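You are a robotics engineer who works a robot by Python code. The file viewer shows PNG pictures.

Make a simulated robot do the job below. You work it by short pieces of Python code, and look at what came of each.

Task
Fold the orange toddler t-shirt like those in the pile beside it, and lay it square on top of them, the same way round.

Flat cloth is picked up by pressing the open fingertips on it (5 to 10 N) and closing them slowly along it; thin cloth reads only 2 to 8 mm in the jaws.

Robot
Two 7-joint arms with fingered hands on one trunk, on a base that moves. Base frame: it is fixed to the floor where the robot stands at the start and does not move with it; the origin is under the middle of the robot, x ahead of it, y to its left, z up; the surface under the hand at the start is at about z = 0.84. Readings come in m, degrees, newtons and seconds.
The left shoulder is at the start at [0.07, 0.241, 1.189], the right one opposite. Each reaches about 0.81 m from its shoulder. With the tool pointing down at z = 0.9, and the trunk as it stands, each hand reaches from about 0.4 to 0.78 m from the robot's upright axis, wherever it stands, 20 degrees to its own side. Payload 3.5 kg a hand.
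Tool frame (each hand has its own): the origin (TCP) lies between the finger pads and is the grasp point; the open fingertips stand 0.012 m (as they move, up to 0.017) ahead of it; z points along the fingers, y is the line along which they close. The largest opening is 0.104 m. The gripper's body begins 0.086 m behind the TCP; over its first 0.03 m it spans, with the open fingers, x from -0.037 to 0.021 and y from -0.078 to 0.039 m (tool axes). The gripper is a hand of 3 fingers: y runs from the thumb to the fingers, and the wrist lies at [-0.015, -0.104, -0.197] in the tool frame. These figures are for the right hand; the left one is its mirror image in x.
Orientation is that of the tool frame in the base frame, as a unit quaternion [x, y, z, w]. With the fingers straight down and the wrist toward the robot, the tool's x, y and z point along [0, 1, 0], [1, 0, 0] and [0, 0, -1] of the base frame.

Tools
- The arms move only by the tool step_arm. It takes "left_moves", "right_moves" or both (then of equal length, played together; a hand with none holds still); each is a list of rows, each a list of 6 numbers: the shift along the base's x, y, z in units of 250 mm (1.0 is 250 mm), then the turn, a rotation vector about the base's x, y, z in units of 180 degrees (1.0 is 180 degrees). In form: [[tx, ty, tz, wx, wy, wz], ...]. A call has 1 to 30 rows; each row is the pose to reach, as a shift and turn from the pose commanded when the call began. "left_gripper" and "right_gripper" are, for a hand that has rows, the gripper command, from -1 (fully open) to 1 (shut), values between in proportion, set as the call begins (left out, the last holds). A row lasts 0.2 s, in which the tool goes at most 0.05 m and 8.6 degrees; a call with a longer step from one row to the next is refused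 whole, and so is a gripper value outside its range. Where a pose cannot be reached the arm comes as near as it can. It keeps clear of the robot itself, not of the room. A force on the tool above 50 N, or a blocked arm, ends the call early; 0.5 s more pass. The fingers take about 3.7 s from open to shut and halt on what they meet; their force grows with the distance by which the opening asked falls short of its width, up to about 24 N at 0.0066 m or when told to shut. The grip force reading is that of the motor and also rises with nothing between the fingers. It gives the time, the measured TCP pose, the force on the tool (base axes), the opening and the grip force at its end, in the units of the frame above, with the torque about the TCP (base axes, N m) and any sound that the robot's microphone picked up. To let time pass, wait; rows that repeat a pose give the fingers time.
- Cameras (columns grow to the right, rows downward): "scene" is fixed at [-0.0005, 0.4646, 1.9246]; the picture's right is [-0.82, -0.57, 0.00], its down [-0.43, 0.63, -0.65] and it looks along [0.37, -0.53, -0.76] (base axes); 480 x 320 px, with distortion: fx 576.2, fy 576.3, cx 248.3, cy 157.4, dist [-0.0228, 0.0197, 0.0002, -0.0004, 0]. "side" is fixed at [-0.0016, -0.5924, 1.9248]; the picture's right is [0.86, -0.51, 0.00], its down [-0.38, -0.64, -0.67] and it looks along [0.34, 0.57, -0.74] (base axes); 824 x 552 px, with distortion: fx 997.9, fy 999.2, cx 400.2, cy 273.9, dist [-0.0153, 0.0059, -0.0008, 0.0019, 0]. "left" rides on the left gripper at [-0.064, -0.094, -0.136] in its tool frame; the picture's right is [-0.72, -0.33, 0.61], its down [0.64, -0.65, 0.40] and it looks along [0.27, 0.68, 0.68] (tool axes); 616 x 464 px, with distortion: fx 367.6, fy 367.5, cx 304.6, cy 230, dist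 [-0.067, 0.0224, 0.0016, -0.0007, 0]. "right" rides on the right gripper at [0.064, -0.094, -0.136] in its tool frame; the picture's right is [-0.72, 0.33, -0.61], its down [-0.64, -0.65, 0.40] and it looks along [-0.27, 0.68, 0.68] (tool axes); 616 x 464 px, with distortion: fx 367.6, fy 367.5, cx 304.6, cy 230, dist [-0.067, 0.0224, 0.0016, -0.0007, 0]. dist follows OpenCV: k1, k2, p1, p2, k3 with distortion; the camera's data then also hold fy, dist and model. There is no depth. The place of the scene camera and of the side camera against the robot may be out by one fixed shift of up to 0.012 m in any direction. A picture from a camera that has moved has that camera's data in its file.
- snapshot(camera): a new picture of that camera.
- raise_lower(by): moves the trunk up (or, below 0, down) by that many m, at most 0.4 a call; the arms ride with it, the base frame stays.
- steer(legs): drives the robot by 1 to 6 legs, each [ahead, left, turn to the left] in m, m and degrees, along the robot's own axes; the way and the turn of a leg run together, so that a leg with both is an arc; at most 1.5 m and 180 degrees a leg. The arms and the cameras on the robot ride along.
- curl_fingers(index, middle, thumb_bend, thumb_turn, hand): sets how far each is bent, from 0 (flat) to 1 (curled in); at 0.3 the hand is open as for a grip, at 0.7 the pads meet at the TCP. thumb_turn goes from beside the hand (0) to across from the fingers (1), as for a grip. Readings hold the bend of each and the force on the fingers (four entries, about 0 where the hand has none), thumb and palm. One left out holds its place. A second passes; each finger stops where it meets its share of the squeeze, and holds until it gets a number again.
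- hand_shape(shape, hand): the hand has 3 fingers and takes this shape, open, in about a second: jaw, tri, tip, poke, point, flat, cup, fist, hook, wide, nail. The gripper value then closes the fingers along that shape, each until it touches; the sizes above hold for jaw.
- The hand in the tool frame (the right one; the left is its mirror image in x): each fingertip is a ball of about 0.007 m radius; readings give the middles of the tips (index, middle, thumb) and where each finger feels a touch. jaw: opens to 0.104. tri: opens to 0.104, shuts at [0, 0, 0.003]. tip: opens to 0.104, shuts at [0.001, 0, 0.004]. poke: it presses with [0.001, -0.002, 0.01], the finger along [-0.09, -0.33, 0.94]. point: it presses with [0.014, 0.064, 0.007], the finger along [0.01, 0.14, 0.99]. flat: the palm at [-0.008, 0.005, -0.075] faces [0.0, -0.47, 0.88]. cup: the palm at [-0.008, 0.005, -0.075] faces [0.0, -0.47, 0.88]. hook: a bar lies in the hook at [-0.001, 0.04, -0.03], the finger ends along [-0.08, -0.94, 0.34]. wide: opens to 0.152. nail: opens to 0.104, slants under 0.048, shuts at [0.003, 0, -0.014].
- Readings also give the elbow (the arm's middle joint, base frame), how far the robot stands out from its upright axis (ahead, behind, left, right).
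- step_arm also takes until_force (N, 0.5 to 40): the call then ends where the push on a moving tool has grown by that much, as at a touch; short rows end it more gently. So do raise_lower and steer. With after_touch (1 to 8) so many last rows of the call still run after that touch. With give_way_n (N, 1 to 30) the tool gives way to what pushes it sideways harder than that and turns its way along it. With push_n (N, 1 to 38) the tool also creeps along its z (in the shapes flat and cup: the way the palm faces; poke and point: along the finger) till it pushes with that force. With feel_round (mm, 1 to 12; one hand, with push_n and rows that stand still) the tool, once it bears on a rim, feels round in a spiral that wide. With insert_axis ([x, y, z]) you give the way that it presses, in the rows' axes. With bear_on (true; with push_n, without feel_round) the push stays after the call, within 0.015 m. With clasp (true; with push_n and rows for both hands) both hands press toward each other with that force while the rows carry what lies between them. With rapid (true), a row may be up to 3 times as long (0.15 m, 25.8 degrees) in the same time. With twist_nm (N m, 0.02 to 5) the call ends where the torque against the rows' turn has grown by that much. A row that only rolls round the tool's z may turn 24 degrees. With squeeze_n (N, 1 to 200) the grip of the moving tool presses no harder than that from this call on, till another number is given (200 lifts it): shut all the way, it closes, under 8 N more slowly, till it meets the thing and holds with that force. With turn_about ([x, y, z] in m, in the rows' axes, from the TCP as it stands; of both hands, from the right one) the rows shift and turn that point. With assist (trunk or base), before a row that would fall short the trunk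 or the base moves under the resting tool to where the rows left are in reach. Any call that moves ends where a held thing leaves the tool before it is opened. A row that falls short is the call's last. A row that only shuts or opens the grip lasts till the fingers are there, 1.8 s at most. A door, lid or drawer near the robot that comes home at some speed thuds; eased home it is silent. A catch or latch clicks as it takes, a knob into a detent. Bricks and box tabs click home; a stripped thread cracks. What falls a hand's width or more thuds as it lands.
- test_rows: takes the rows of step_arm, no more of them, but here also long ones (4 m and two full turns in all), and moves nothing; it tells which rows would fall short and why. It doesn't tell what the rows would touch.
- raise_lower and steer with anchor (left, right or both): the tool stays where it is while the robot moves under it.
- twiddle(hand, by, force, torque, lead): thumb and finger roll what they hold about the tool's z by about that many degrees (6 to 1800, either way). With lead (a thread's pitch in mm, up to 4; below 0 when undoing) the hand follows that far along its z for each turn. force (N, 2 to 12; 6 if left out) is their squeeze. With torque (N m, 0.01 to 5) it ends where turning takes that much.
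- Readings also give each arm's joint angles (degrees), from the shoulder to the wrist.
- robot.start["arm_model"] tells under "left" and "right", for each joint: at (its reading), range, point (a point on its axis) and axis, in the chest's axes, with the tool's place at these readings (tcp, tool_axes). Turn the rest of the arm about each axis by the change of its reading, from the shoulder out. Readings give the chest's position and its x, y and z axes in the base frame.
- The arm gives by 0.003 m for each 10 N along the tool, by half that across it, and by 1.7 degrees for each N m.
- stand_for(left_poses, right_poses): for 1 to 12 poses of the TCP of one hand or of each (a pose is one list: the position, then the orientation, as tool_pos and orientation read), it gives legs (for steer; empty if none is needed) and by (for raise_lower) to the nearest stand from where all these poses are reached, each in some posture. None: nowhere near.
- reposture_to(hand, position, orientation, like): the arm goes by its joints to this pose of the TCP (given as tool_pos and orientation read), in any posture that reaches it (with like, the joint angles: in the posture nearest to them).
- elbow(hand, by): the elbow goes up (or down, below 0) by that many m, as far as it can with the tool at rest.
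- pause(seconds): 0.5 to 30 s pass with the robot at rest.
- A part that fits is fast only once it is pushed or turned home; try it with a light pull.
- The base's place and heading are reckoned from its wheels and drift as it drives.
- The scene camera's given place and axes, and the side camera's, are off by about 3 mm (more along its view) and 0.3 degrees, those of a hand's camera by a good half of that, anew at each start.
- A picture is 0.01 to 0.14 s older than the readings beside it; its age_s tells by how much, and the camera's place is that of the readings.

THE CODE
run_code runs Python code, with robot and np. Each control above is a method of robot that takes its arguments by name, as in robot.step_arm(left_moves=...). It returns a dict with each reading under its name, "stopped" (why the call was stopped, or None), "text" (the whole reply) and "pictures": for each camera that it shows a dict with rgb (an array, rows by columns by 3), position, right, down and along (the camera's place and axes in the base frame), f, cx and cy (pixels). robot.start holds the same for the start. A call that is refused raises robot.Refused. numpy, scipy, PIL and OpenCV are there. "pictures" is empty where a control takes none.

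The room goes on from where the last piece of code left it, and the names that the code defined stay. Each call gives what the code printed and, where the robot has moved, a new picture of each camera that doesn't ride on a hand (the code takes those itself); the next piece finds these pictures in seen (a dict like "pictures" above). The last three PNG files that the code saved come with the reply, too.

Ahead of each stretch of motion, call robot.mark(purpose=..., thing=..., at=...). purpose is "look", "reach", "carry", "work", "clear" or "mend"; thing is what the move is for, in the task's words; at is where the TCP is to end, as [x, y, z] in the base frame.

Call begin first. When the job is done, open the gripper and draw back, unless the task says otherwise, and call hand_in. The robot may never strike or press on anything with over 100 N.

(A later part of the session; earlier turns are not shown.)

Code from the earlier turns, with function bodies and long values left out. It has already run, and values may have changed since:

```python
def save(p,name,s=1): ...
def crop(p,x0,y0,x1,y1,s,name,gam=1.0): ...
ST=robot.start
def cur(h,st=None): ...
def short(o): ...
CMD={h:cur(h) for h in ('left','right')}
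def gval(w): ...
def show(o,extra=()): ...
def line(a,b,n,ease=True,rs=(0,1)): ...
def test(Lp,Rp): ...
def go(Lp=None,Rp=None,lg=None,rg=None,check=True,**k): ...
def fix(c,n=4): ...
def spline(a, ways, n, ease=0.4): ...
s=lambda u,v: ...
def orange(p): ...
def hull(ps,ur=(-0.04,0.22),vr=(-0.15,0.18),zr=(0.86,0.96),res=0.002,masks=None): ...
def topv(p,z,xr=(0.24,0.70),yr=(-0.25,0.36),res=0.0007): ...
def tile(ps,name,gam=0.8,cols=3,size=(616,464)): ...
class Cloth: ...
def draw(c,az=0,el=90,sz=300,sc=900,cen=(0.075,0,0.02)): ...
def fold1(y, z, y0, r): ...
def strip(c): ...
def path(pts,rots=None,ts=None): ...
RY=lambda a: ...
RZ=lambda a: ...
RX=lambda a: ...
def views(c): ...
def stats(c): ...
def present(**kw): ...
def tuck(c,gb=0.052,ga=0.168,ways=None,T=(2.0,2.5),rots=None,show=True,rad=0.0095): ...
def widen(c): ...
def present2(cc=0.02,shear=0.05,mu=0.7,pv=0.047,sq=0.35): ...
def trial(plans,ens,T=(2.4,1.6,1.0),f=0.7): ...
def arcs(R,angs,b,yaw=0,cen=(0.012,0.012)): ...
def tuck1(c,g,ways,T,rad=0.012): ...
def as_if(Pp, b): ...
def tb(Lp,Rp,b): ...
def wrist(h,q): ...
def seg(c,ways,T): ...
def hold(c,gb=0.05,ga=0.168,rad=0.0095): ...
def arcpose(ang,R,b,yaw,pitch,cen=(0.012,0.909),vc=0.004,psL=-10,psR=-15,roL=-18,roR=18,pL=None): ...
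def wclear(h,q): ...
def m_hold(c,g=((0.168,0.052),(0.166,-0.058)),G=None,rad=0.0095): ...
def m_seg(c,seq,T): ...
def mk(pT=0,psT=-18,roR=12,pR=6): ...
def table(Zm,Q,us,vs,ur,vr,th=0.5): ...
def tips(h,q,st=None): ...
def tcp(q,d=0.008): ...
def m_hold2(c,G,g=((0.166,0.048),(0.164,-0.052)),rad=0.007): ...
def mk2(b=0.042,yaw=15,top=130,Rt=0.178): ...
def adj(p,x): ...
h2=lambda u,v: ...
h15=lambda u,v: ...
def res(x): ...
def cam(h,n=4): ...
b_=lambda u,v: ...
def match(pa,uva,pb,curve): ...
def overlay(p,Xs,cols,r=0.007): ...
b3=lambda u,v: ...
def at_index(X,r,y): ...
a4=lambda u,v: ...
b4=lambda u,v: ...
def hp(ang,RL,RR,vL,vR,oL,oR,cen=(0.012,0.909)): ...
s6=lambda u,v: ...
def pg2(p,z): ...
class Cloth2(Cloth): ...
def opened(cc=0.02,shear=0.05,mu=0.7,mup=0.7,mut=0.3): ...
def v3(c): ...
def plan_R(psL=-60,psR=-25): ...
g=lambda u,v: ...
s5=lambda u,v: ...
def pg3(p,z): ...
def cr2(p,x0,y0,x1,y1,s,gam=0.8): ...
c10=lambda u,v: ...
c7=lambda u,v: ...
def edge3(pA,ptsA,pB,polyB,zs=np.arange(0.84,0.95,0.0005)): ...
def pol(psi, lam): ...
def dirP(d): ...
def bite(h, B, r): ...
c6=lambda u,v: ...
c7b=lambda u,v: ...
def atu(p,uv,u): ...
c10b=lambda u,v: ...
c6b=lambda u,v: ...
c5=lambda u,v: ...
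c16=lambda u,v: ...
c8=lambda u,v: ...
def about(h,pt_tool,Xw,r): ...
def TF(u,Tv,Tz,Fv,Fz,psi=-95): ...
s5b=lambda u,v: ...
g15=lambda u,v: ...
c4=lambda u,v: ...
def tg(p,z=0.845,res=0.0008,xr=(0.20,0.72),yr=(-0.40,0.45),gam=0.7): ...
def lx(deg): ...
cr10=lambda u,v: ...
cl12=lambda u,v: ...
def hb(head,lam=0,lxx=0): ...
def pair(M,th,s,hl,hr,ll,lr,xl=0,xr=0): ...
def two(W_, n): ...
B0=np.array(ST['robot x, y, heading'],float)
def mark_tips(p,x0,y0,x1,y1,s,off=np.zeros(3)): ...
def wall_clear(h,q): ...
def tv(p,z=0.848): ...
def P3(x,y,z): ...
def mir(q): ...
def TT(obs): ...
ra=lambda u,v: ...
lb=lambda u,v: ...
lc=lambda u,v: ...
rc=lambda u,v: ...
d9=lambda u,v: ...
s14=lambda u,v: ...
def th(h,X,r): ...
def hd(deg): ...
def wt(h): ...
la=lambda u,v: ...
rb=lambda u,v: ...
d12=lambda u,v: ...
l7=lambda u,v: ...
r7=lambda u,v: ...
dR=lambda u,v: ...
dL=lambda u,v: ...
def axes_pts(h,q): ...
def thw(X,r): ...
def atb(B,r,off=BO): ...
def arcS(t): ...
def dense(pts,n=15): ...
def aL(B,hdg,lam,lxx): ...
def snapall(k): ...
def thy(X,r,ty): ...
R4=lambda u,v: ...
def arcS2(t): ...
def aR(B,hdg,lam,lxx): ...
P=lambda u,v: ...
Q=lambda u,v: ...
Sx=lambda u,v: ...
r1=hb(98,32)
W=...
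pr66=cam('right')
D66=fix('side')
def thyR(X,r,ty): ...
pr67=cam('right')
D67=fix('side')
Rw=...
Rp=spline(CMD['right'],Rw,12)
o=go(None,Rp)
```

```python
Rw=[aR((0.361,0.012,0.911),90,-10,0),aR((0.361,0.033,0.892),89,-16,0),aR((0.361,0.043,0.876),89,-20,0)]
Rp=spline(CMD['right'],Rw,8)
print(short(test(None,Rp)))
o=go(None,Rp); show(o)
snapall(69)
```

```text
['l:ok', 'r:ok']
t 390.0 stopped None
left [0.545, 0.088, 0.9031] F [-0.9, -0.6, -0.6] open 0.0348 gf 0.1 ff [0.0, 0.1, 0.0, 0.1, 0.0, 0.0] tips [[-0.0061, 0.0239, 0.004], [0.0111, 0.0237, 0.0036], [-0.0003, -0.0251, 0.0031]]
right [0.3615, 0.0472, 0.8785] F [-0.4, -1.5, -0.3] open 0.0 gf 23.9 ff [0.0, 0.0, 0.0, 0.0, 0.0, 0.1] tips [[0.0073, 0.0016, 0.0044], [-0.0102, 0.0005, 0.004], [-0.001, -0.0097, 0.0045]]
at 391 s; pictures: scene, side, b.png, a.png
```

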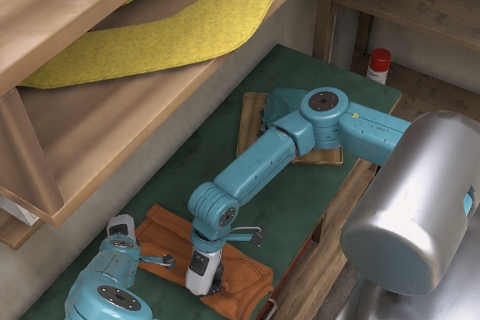

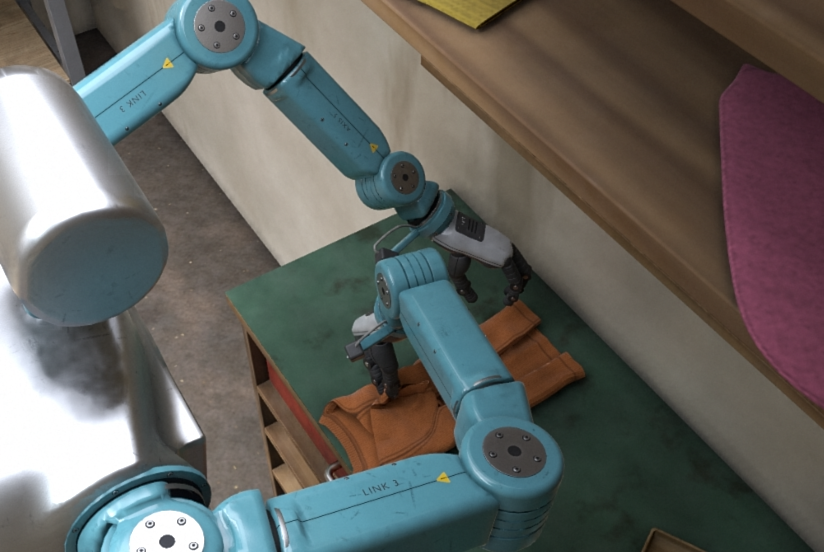

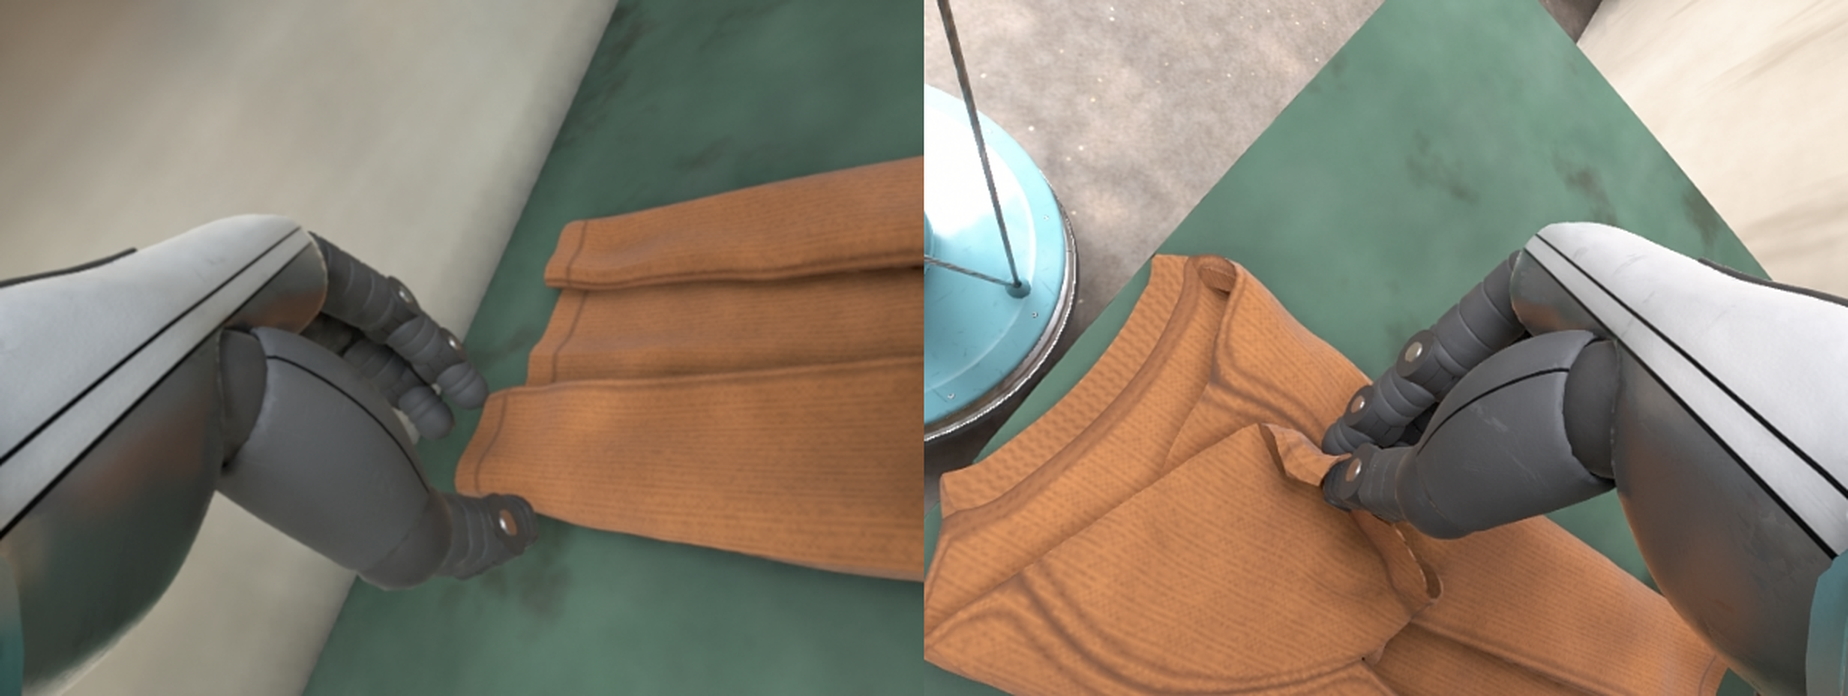

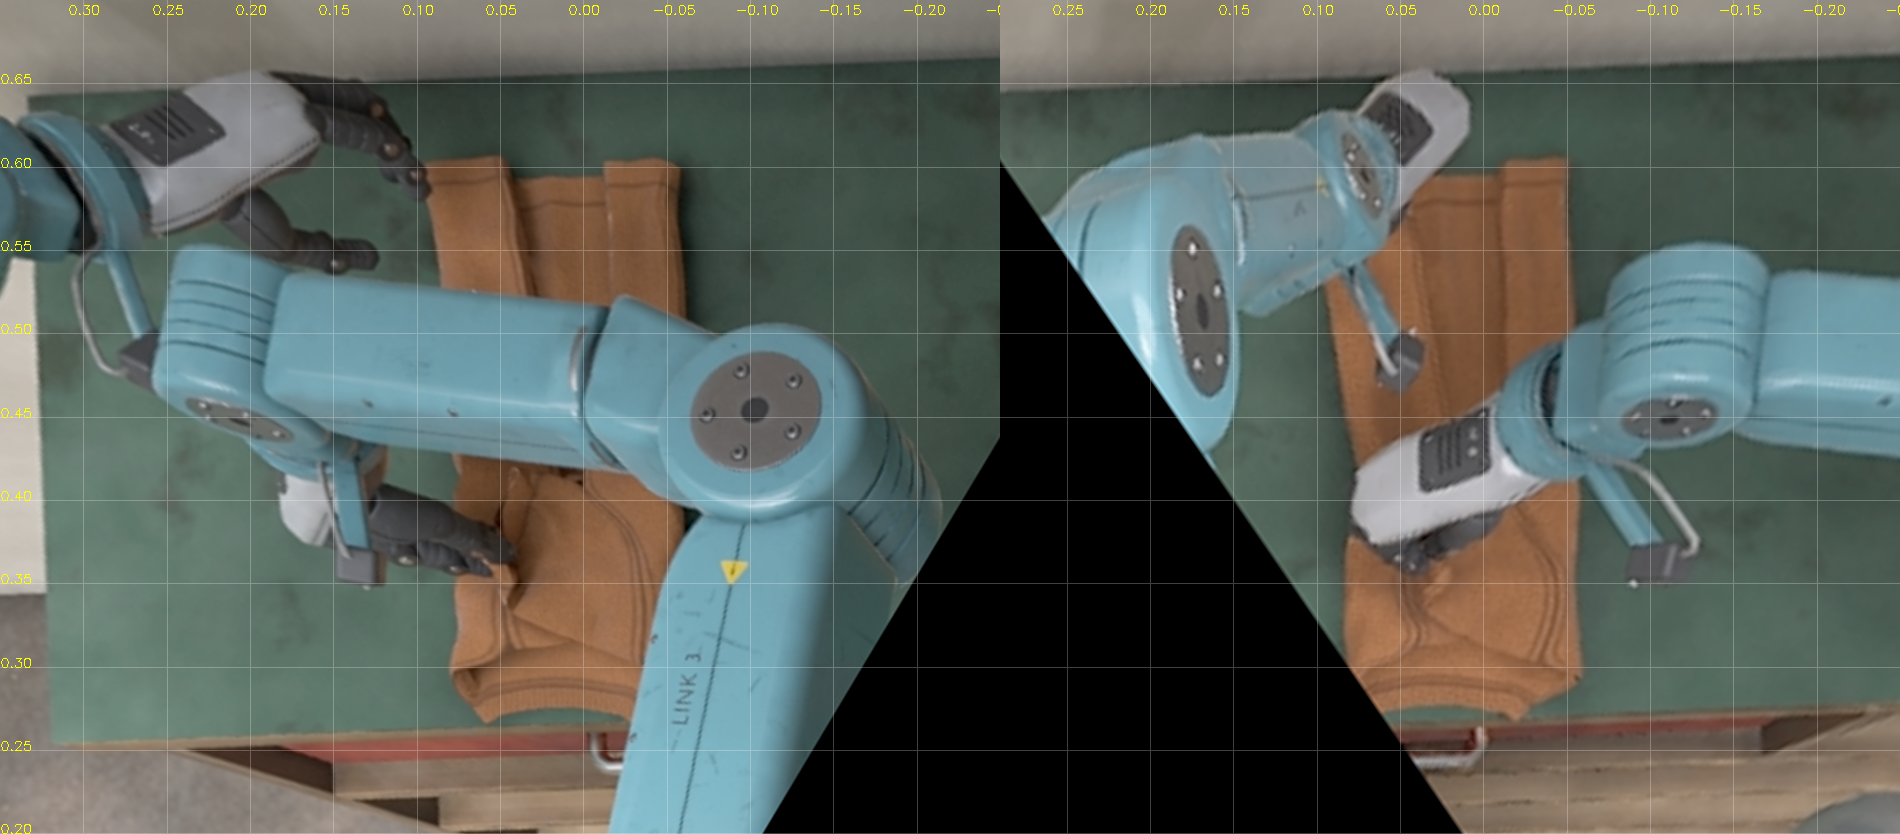

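```python
Rd=aR((0.361,0.041,0.871),89,-20,0)
o=go(None,line(CMD['right'],Rd,2))
robot.mark(purpose='clear',thing='right sleeve of the orange t-shirt',at=[0.53,-0.05,0.91])
o=go(None,[Rd]*3,rg=gval(0.02)); print(wt('right'))
pr70=cam('right')
save(cr2(pr70,100,150,400,450,4),'c.png')
```

```text
[array([0.3542, 0.0602, 0.8645]), array([0.3721, 0.06  , 0.8639]), array([0.3601, 0.0268, 0.8766])]
at 393 s; pictures: scene, side, c.png
```

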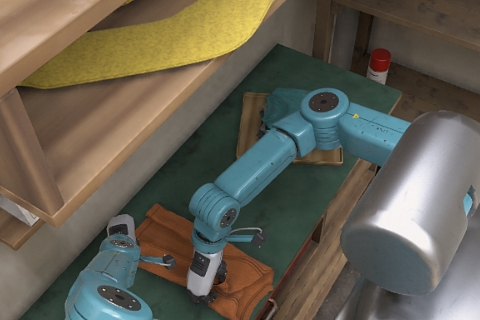

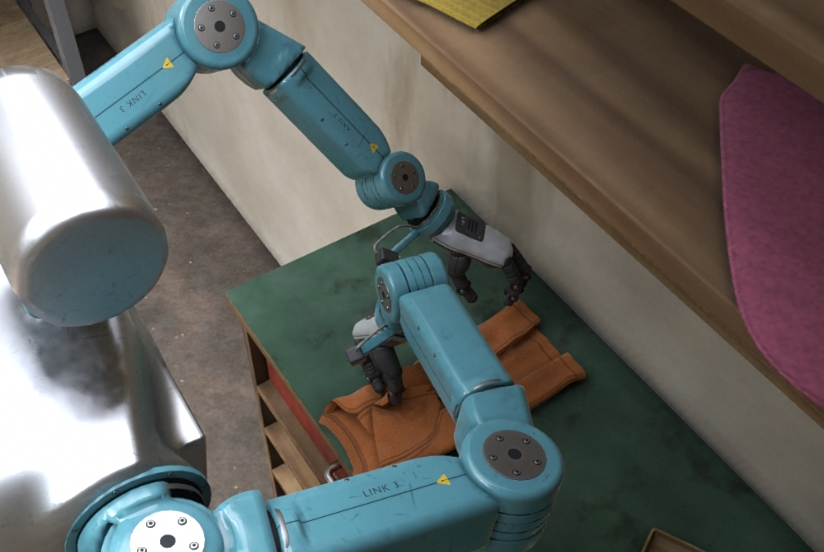

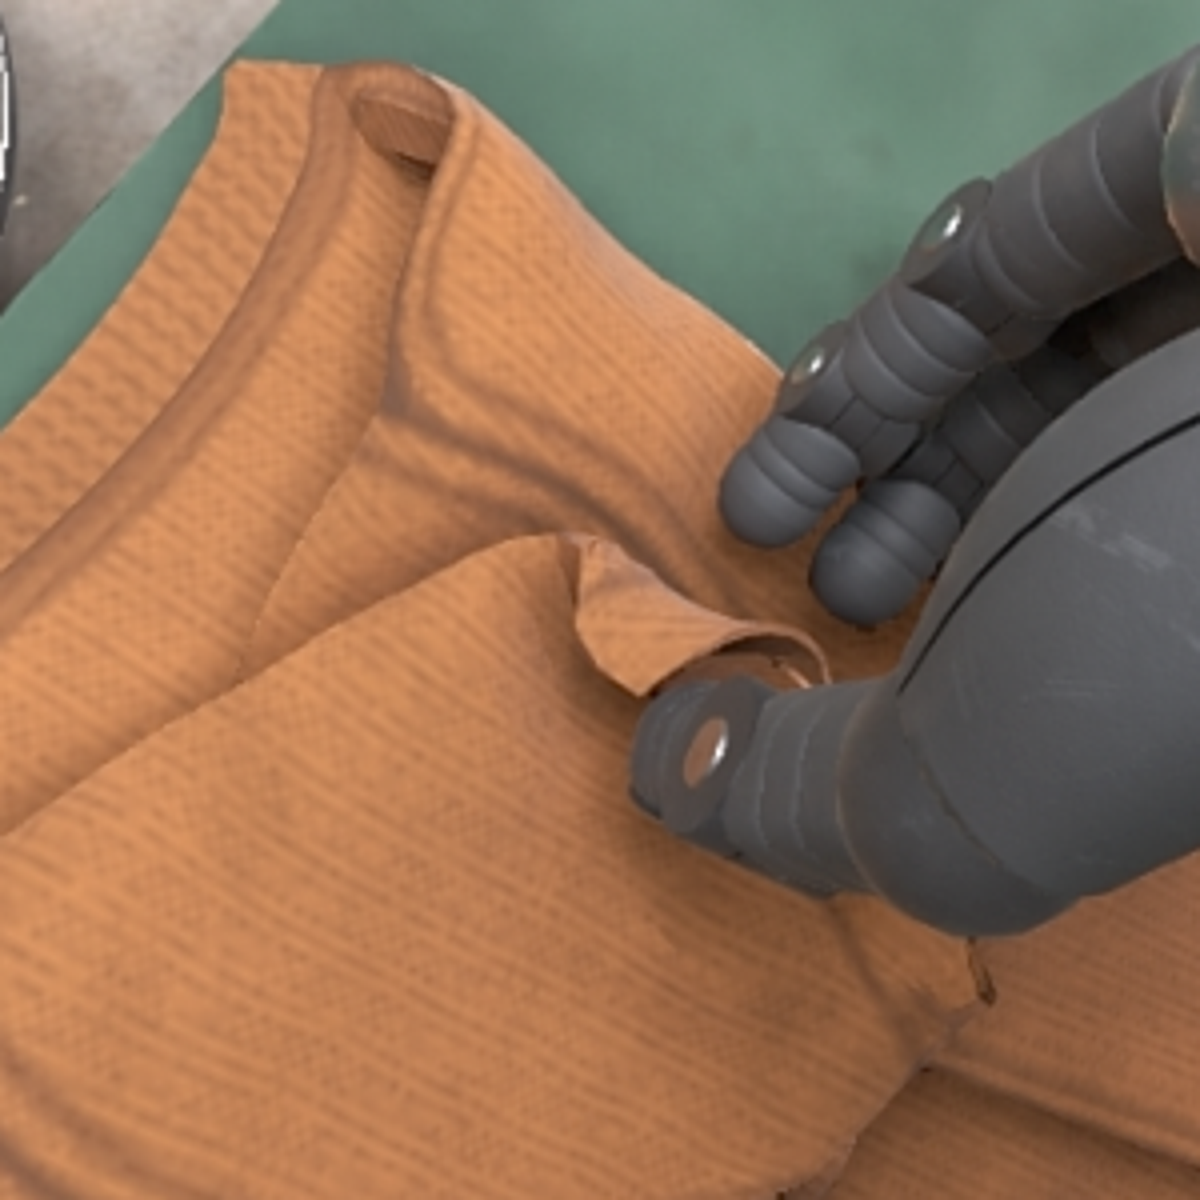

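```python
snapall(71)
print(cur('left'),cur('right'))
```

```text
(array([0.545 , 0.088 , 0.9031]), Rotation.from_matrix(array([[ 0.6395,  0.7577,  0.1301],
                            [ 0.7688, -0.6302, -0.1085],
                            [-0.0002,  0.1694, -0.9855]]))) (array([0.3608, 0.0453, 0.8736]), Rotation.from_matrix(array([[-0.9998,  0.021 , -0.0077],
                            [ 0.0224,  0.9399, -0.3407],
                            [ 0.0001, -0.3408, -0.9402]])))
at 393 s; pictures: b.png, a.png
```

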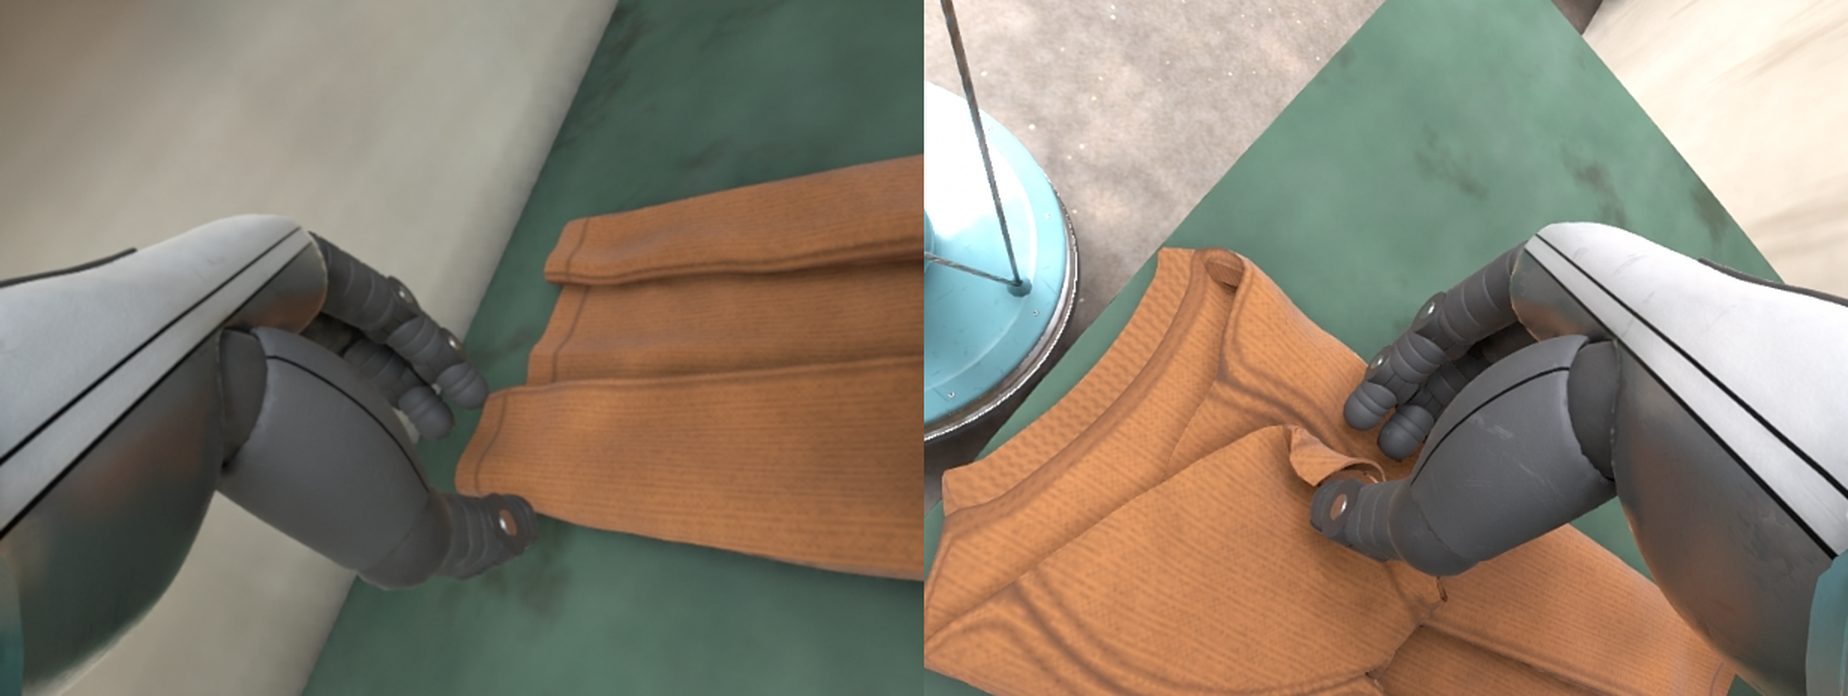

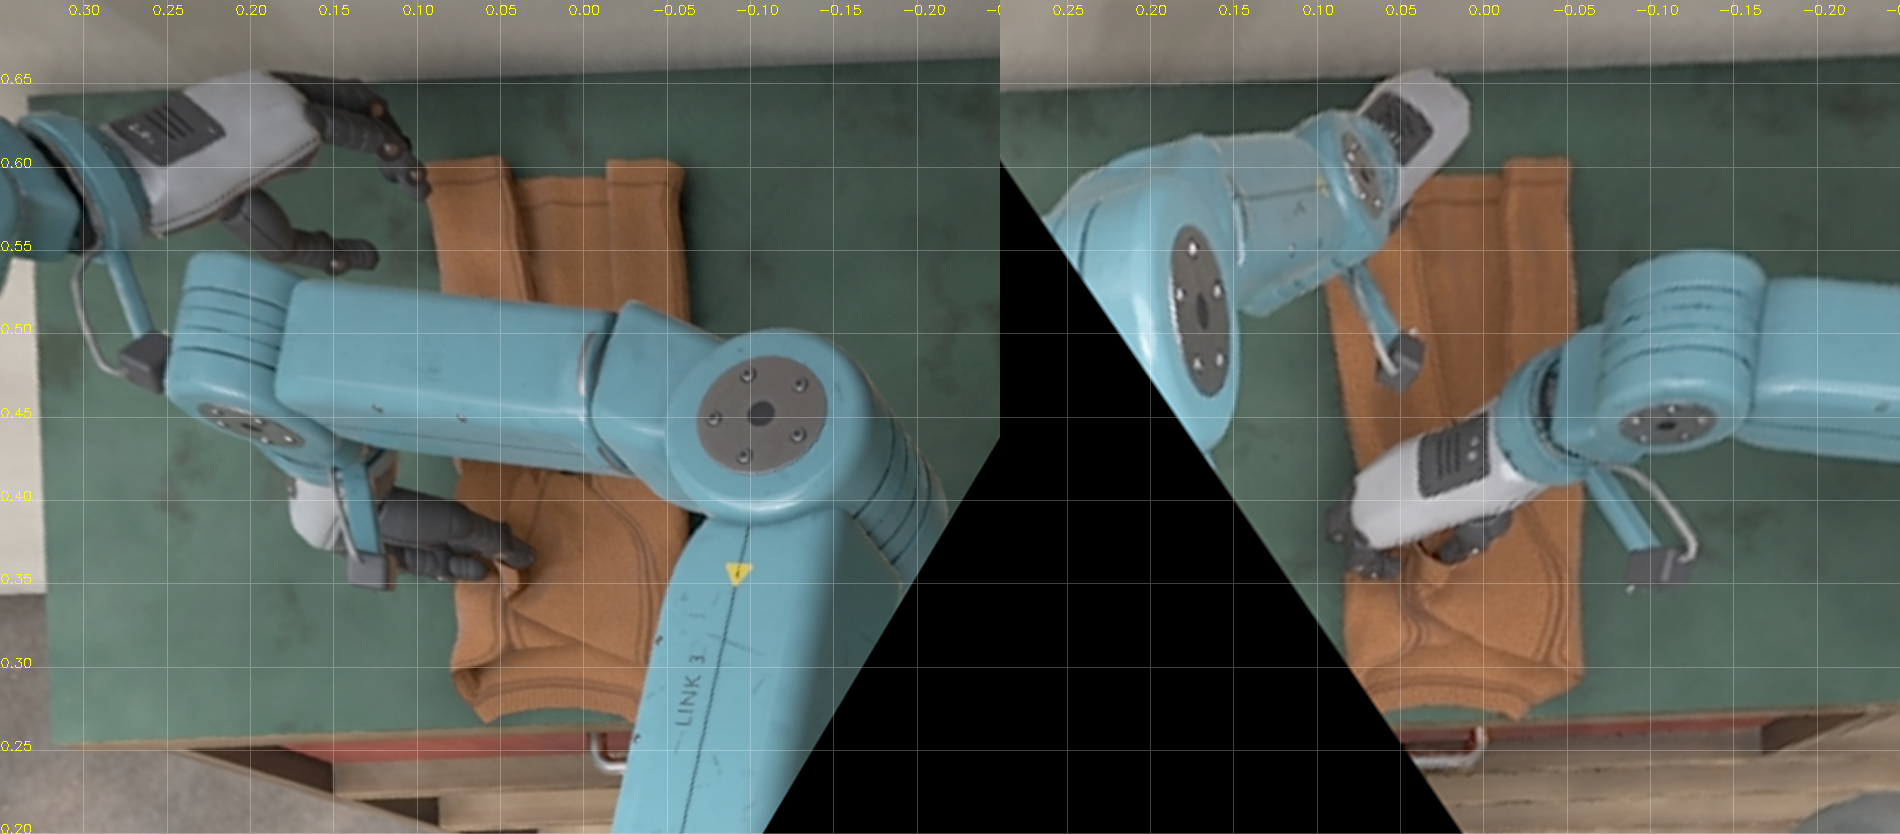

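```python
crop(pr71,150,220,400,420,5,'a.png',0.8)
CMD['left']=cur('left'); CMD['right']=cur('right')
print(wt('right'))
print(ST.keys() if hasattr(ST,'keys') else ST)
print(th('right',np.array([0.36,0.027,0.877]),hb(89,-20,0)))
print(thyR(np.array([0.36,0.027,0.877]),hb(89,-20,0),-0.018))
print(gval(0.02),gval(0.037))
```

```text
[array([0.3542, 0.0602, 0.8645]), array([0.3721, 0.06  , 0.8639]), array([0.3601, 0.0268, 0.8766])]
dict_keys(['stopped', 'text', 'clock', 'left_tool_pos', 'left_orientation', 'left_contact_force', 'left_mean force', 'left_moment', 'left_opening', 'left_gripper_force', 'left_shape', 'left_bend', 'left_finger forces', 'left_fingertips', 'left_joint angles', 'left_elbow', 'right_tool_pos', 'right_orientation', 'right_contact_force', 'right_mean force', 'right_moment', 'right_opening', 'right_gripper_force', 'right_shape', 'right_bend', 'right_finger forces', 'right_fingertips', 'right_joint angles', 'right_elbow', "right joints allow a turn about the tool's z of", 'trunk travel left (down, up)', 'robot x, y, heading', 'stands out', 'chest position', 'chest axes', 'pictures'])
(array([0.3606, 0.0455, 0.874 ]), Rotation.from_matrix(array([[-0.9998,  0.0164, -0.006 ],
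                            [ 0.0175,  0.9395, -0.342 ],
                            [ 0.    , -0.342 , -0.9397]])))
(array([0.3603, 0.0449, 0.8737]), Rotation.from_matrix(array([[-0.9998,  0.0164, -0.006 ],
                            [ 0.0175,  0.9395, -0.342 ],
                            [ 0.    , -0.342 , -0.9397]])))
0.6153846153846154 0.28846153846153844
at 393 s; pictures: a.png
```

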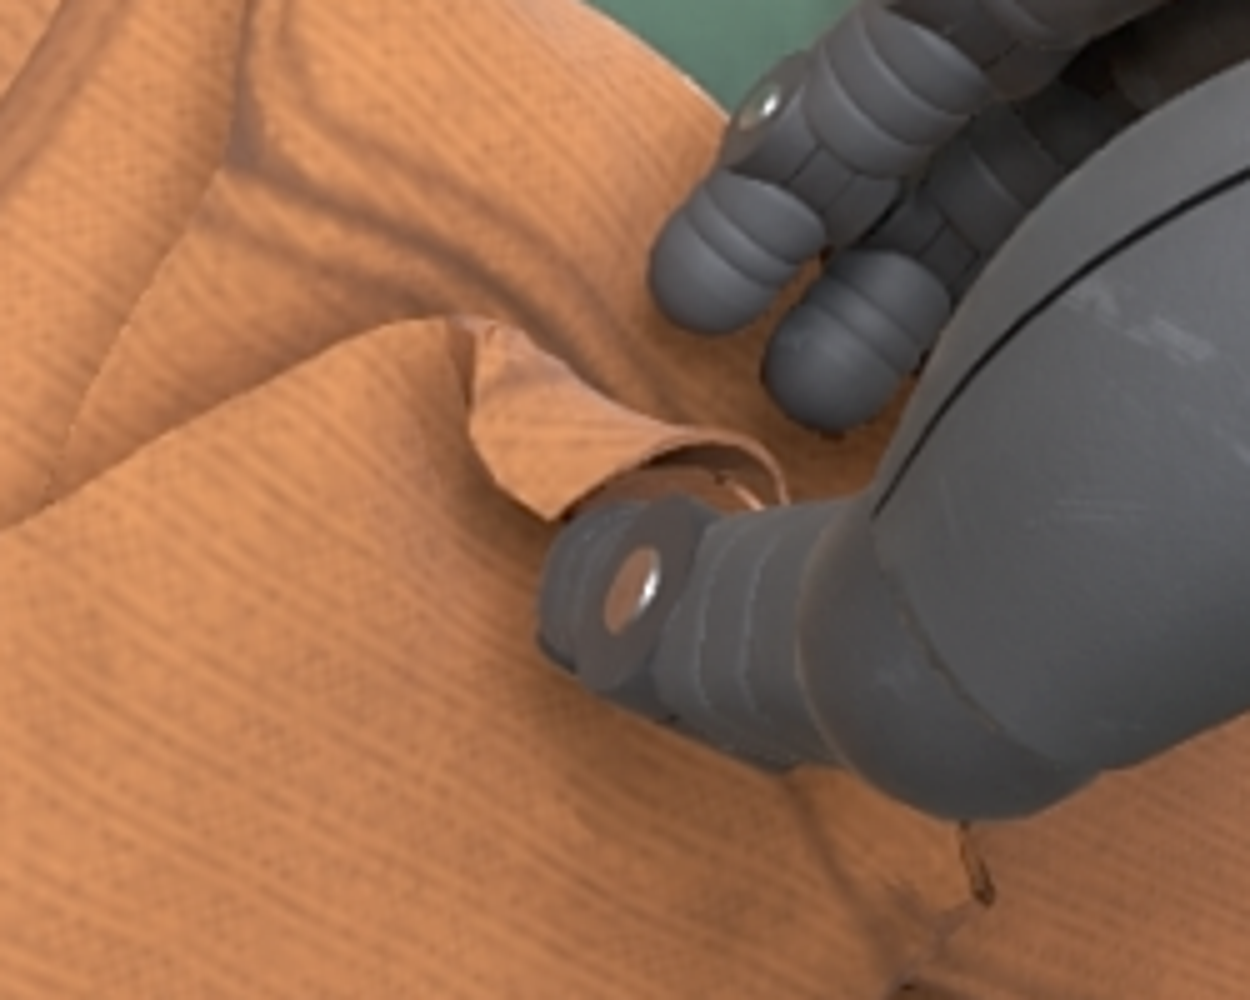

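```python
from scipy.spatial.transform import Rotation as Rot
def hr(h,head,lean,roll):
    s=1 if h=='left' else -1
    return Rot.from_euler('x',-s*roll,degrees=True)*hb(-s*head,lean,0)
def campos(h,q):
    return q[0]+q[1].apply([-0.064 if h=='left' else 0.064,-0.094,-0.136])
print(B0, ST['stands out'], ST['robot x, y, heading'], ST['trunk travel left (down, up)'])
def poses(x,z,head,lean,roll,yl,yr):
    return (np.array([x,yl,z]),hr('left',head,lean,roll)),(np.array([x,yr,z]),hr('right',head,lean,roll))
for nm,a in dict(hem=(0.585,0.85,12,-3,10,0.078,-0.036),top=(0.45,0.99,15,10,10,0.072,-0.04),end=(0.32,0.885,20,30,10,0.064,-0.044),pin=(0.27,0.85,22,30,10,0.064,-0.044)).items():
    L,R=poses(*a)
    print(nm,'cam sep',np.round(campos('left',L)-campos('right',R),3),'wrist',np.round(wrist('left',L),3),np.round(wrist('right',R),3),wclear('left',L),wclear('right',R))
L1,R1=poses(0.585,0.85,12,-3,10,0.078,-0.036)
L2,R2=poses(0.45,0.99,15,10,10,0.072,-0.04)
L3,R3=poses(0.32,0.885,20,30,10,0.064,-0.044)
L4,R4=poses(0.27,0.85,22,30,10,0.064,-0.044)
R0=(np.array([0.40,0.02,0.93]),hb(70,0,0))
L0=cur('left')
for b in [B0,(-0.10,0.02,0),(-0.14,0.02,0),(-0.17,0.02,0)]:
    try:
        print(b, tb([L0,L1,L2,L3,L4],[R0,R1,R2,R3,R4],b))
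    except Exception as e: print(b,'ERR',e)
```

```text
[-0.0575  0.0301 -0.7   ] [0.66, 0.24, 0.37, 0.34] [-0.0593, 0.0308, -0.4] [-0.286, 0.468]
hem cam sep [0.    0.075 0.   ] wrist [0.497 0.147 1.043] [ 0.497 -0.105  1.043] 0.12456570585054759 0.13028714728829685
top cam sep [-0.    0.09  0.  ] wrist [0.322 0.152 1.155] [ 0.322 -0.12   1.155] 0.23326680250574627 0.24547500083616047
end cam sep [ 0.     0.115 -0.   ] wrist [0.148 0.162 0.988] [ 0.148 -0.142  0.988] 0.4389060560333629 0.4516130422269448
pin cam sep [-0.     0.126  0.   ] wrist [0.101 0.168 0.952] [ 0.101 -0.148  0.952] 0.4961467417269412 0.5091698937237769
[-0.0575  0.0301 -0.7   ] {'stopped': None, 'text': "left hand would fall short: row 5 (row 5: the arm would meet the robot's body; short by 0.022 m and 1.0 degrees; the last pose is in reach with the trunk moved by 0.05 m; with assist the robot looks for a place from which the rows are in reach)\nleft fingertips at the last pose, as now bent (base frame): [[0.289, 0.051, 0.861], [0.295, 0.067, 0.858], [0.252, 0.069, 0.833]]\nright fingertips at the last pose, as now bent (base frame): [[0.283, -0.034, 0.856], [0.29, -0.049, 0.854], [0.257, -0.047, 0.837]]", 'left hand would fall short': "row 5 (row 5: the arm would meet the robot's body; short by 0.022 m and 1.0 degrees; the last pose is in reach with the trunk moved by 0.05 m; with assist the robot looks for a place from which the rows are in reach)", 'left fingertips at the last pose, as now bent (base frame)': [[0.289, 0.051, 0.861], [0.295, 0.067, 0.858], [0.252, 0.069, 0.833]], 'right fingertips at the last pose, as now bent (base frame)': [[0.283, -0.034, 0.856], [0.29, -0.049, 0.854], [0.257, -0.047, 0.837]], 'pictures': {}}
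(-0.1, 0.02, 0) {'stopped': None, 'text': 'every row is in reach\nleft fingertips at the last pose, as now bent (base frame): [[0.332, 0.057, 0.861], [0.338, 0.072, 0.858], [0.295, 0.074, 0.833]]\nright fingertips at the last pose, as now bent (base frame): [[0.325, -0.028, 0.856], [0.331, -0.044, 0.854], [0.299, -0.042, 0.837]]', 'every row is in reach': '', 'left fingertips at the last pose, as now bent (base frame)': [[0.332, 0.057, 0.861], [0.338, 0.072, 0.858], [0.295, 0.074, 0.833]], 'right fingertips at the last pose, as now bent (base frame)': [[0.325, -0.028, 0.856], [0.331, -0.044, 0.854], [0.299, -0.042, 0.837]], 'pictures': {}}
(-0.14, 0.02, 0) {'stopped': None, 'text': 'left hand would fall short: row 2 (row 2: the arm is stretched; short by 0.015 m and 6.0 degrees; another posture of the arm reaches the last pose; with assist the robot looks for a place from which the rows are in reach)\nright hand would fall short: row 2 (row 2: the arm is stretched; short by 0.018 m and 5.0 degrees; another posture of the arm reaches the last pose; with assist the robot looks for a place from which the rows are in reach)\nleft fingertips at the last pose, as now bent (base frame): [[0.372, 0.056, 0.861], [0.378, 0.072, 0.858], [0.335, 0.074, 0.833]]\nright fingertips at the last pose, as now bent (base frame): [[0.365, -0.029, 0.856], [0.371, -0.044, 0.854], [0.339, -0.042, 0.837]]', 'left hand would fall short': 'row 2 (row 2: the arm is stretched; short by 0.015 m and 6.0 degrees; another posture of the arm reaches the last pose; with assist the robot looks for a place from which the rows are in reach)', 'right hand would fall short': 'row 2 (row 2: the arm is stretched; short by 0.018 m and 5.0 degrees; another posture of the arm reaches the last pose; with assist the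 robot looks for a place from which the rows are in reach)', 'left fingertips at the last pose, as now bent (base frame)': [[0.372, 0.056, 0.861], [0.378, 0.072, 0.858], [0.335, 0.074, 0.833]], 'right fingertips at the last pose, as now bent (base frame)': [[0.365, -0.029, 0.856], [0.371, -0.044, 0.854], [0.339, -0.042, 0.837]], 'pictures': {}}
(-0.17, 0.02, 0) {'stopped': None, 'text': 'left hand would fall short: row 2 (row 2: the arm is stretched; short by 0.047 m and 21.0 degrees; another posture of the arm reaches the last pose; with assist the robot looks for a place from which the rows are in reach)\nright hand would fall short: row 2 (row 2: the arm is stretched; short by 0.061 m and 16.0 degrees; another posture of the arm reaches the last pose; with assist the robot looks for a place from which the rows are in reach)\nleft fingertips at the last pose, as now bent (base frame): [[0.402, 0.056, 0.861], [0.408, 0.071, 0.858], [0.365, 0.074, 0.833]]\nright fingertips at the last pose, as now bent (base frame): [[0.395, -0.029, 0.856], [0.401, -0.045, 0.854], [0.369, -0.043, 0.837]]', 'left hand would fall short': 'row 2 (row 2: the arm is stretched; short by 0.047 m and 21.0 degrees; another posture of the arm reaches the last pose; with assist the robot looks for a place from which the rows are in reach)', 'right hand would fall short': 'row 2 (row 2: the arm is stretched; short by 0.061 m and 16.0 degrees; another posture of the arm reaches the last pose; with assist the robot looks for a place from which the rows are in reach)', 'left fingertips at the last pose, as now bent (base frame)': [[0.402, 0.056, 0.861], [0.408, 0.071, 0.858], [0.365, 0.074, 0.833]], 'right fingertips at the last pose, as now bent (base frame)': [[0.395, -0.029, 0.856], [0.401, -0.045,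 0.854], [0.369, -0.043, 0.837]], 'pictures': {}}
at 393 s; pictures: scene, side
```

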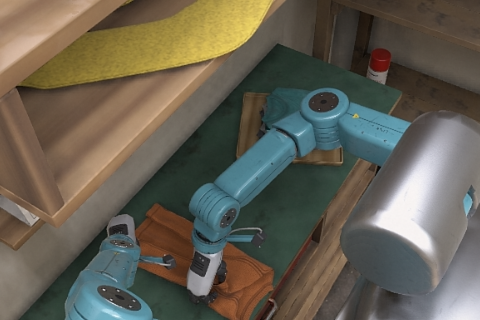

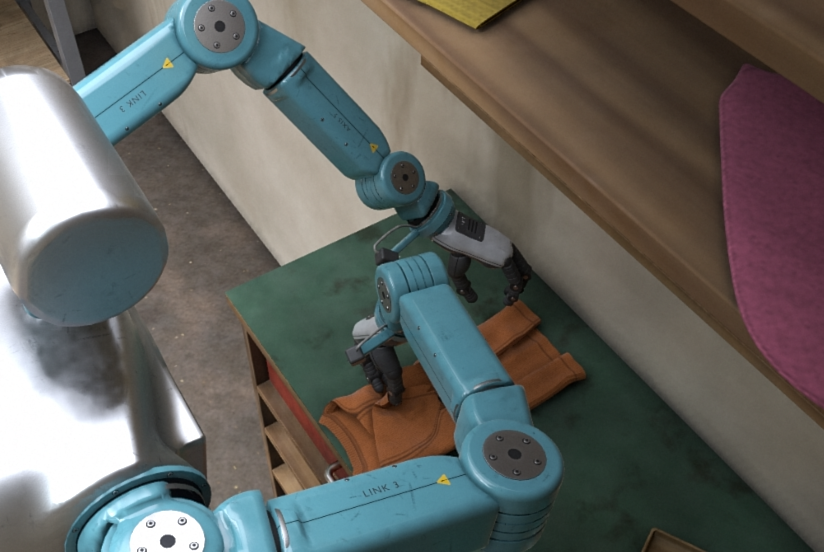

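```python
robot.mark(purpose='clear',thing="orange t-shirt's right sleeve",at=[0.375,0.085,0.91])
a=CMD['right']
W=[th('right',P3(0.359,0.040,0.877),hb(89,-8,0)),th('right',P3(0.359,0.056,0.876),hb(89,0,0)),th('right',P3(0.360,0.070,0.879),hb(88,3,0)),th('right',P3(0.372,0.068,0.91),hb(80,3,0))]
Rp=spline(a,W,9)
print([np.round(p[0],3).tolist() for p in Rp])
o=go(None,Rp); show(o)
snapall(72)
```

```text
Traceback (most recent call last):
  File "code166", line 1, in hb
    def hb(head,lam=0,lxx=0): return lx(lxx)*pol(head-29.7,lam)
                                             ~~~^^^^^^^^^^^^^^^
  File "code131", line 3, in pol
    r=po(psi,0); y=r.apply([0,1,0]); ax=np.cross(y,Z3);
  File "code33", line 8, in po
    def po(psi,pitch,phi=29.7,roll=0): return Rot.from_euler('z',phi,degrees=True)*ry(pitch)*Rot.from_euler('x',roll,degrees=True)*ori(psi)
                                                                                                                                   ~~~^^^^^
  File "code6", line 6, in ori
    return Rot.from_euler('z',yaw,degrees=True)*Rot.from_euler('x',roll,degrees=True)*Rot.from_euler('y',-pitch,degrees=True)*R0
           ~~~~~~~~~~~~~~~~~~~~~~~~~~~~~~~~~~~~~~~~~~~~~~~~~~~~~~~~~~~~~~~~~~~~~~~~~~~~~~~~~~~~~~~~~~~~~~~~~~~~~~~~~~~~~~~~~~^~~
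TypeError: Argument 'other' has incorrect type (expected scipy.spatial.transform._rotation.Rotation, got tuple)
at 393 s; pictures: none, as the robot has not moved
```

```python
R0=Rot.from_matrix(np.array([[0,1,0],[1,0,0],[0,0,-1]],float).T)
e1=np.degrees((hb(-40,10,0)*cur('left')[1].inv()).magnitude()); e2=np.degrees((hb(89,-20,0)*cur('right')[1].inv()).magnitude())
print(e1,e2); assert e1<1 and e2<1
robot.mark(purpose='clear',thing="orange t-shirt's right sleeve",at=[0.375,0.085,0.91])
Wy=[th('right',P3(0.359,0.040,0.877),hb(89,-8,0)),th('right',P3(0.359,0.056,0.876),hb(89,0,0)),th('right',P3(0.360,0.070,0.879),hb(88,3,0)),th('right',P3(0.372,0.068,0.91),hb(80,3,0))]
Rp=spline(CMD['right'],Wy,9)
print([np.round(p[0],3).tolist() for p in Rp])
o=go(None,Rp); show(o)
snapall(72)
```

```text
0.35018793064985004 0.29143116550921244
[[0.36, 0.048, 0.875], [0.36, 0.052, 0.876], [0.36, 0.057, 0.878], [0.359, 0.062, 0.878], [0.36, 0.072, 0.879], [0.361, 0.087, 0.883], [0.365, 0.092, 0.892], [0.37, 0.09, 0.904], [0.375, 0.086, 0.914]]
t 395.7 stopped None
left [0.5449, 0.088, 0.9031] F [-0.9, -0.5, -0.5] open 0.0348 gf 0.1 ff [0.0, 0.1, 0.0, 0.1, 0.1, 0.0] tips [[-0.0061, 0.0239, 0.004], [0.0111, 0.0237, 0.0036], [-0.0003, -0.0251, 0.0031]]
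right [0.3753, 0.0854, 0.914] F [-0.7, 0.3, 0.1] open 0.0205 gf 0.0 ff [0.0, 0.0, 0.1, 0.0, 0.1, 0.0] tips [[0.0069, 0.017, 0.0035], [-0.011, 0.0173, 0.004], [0.0003, -0.0184, 0.0035]]
at 396 s; pictures: scene, side, b.png, a.png
```

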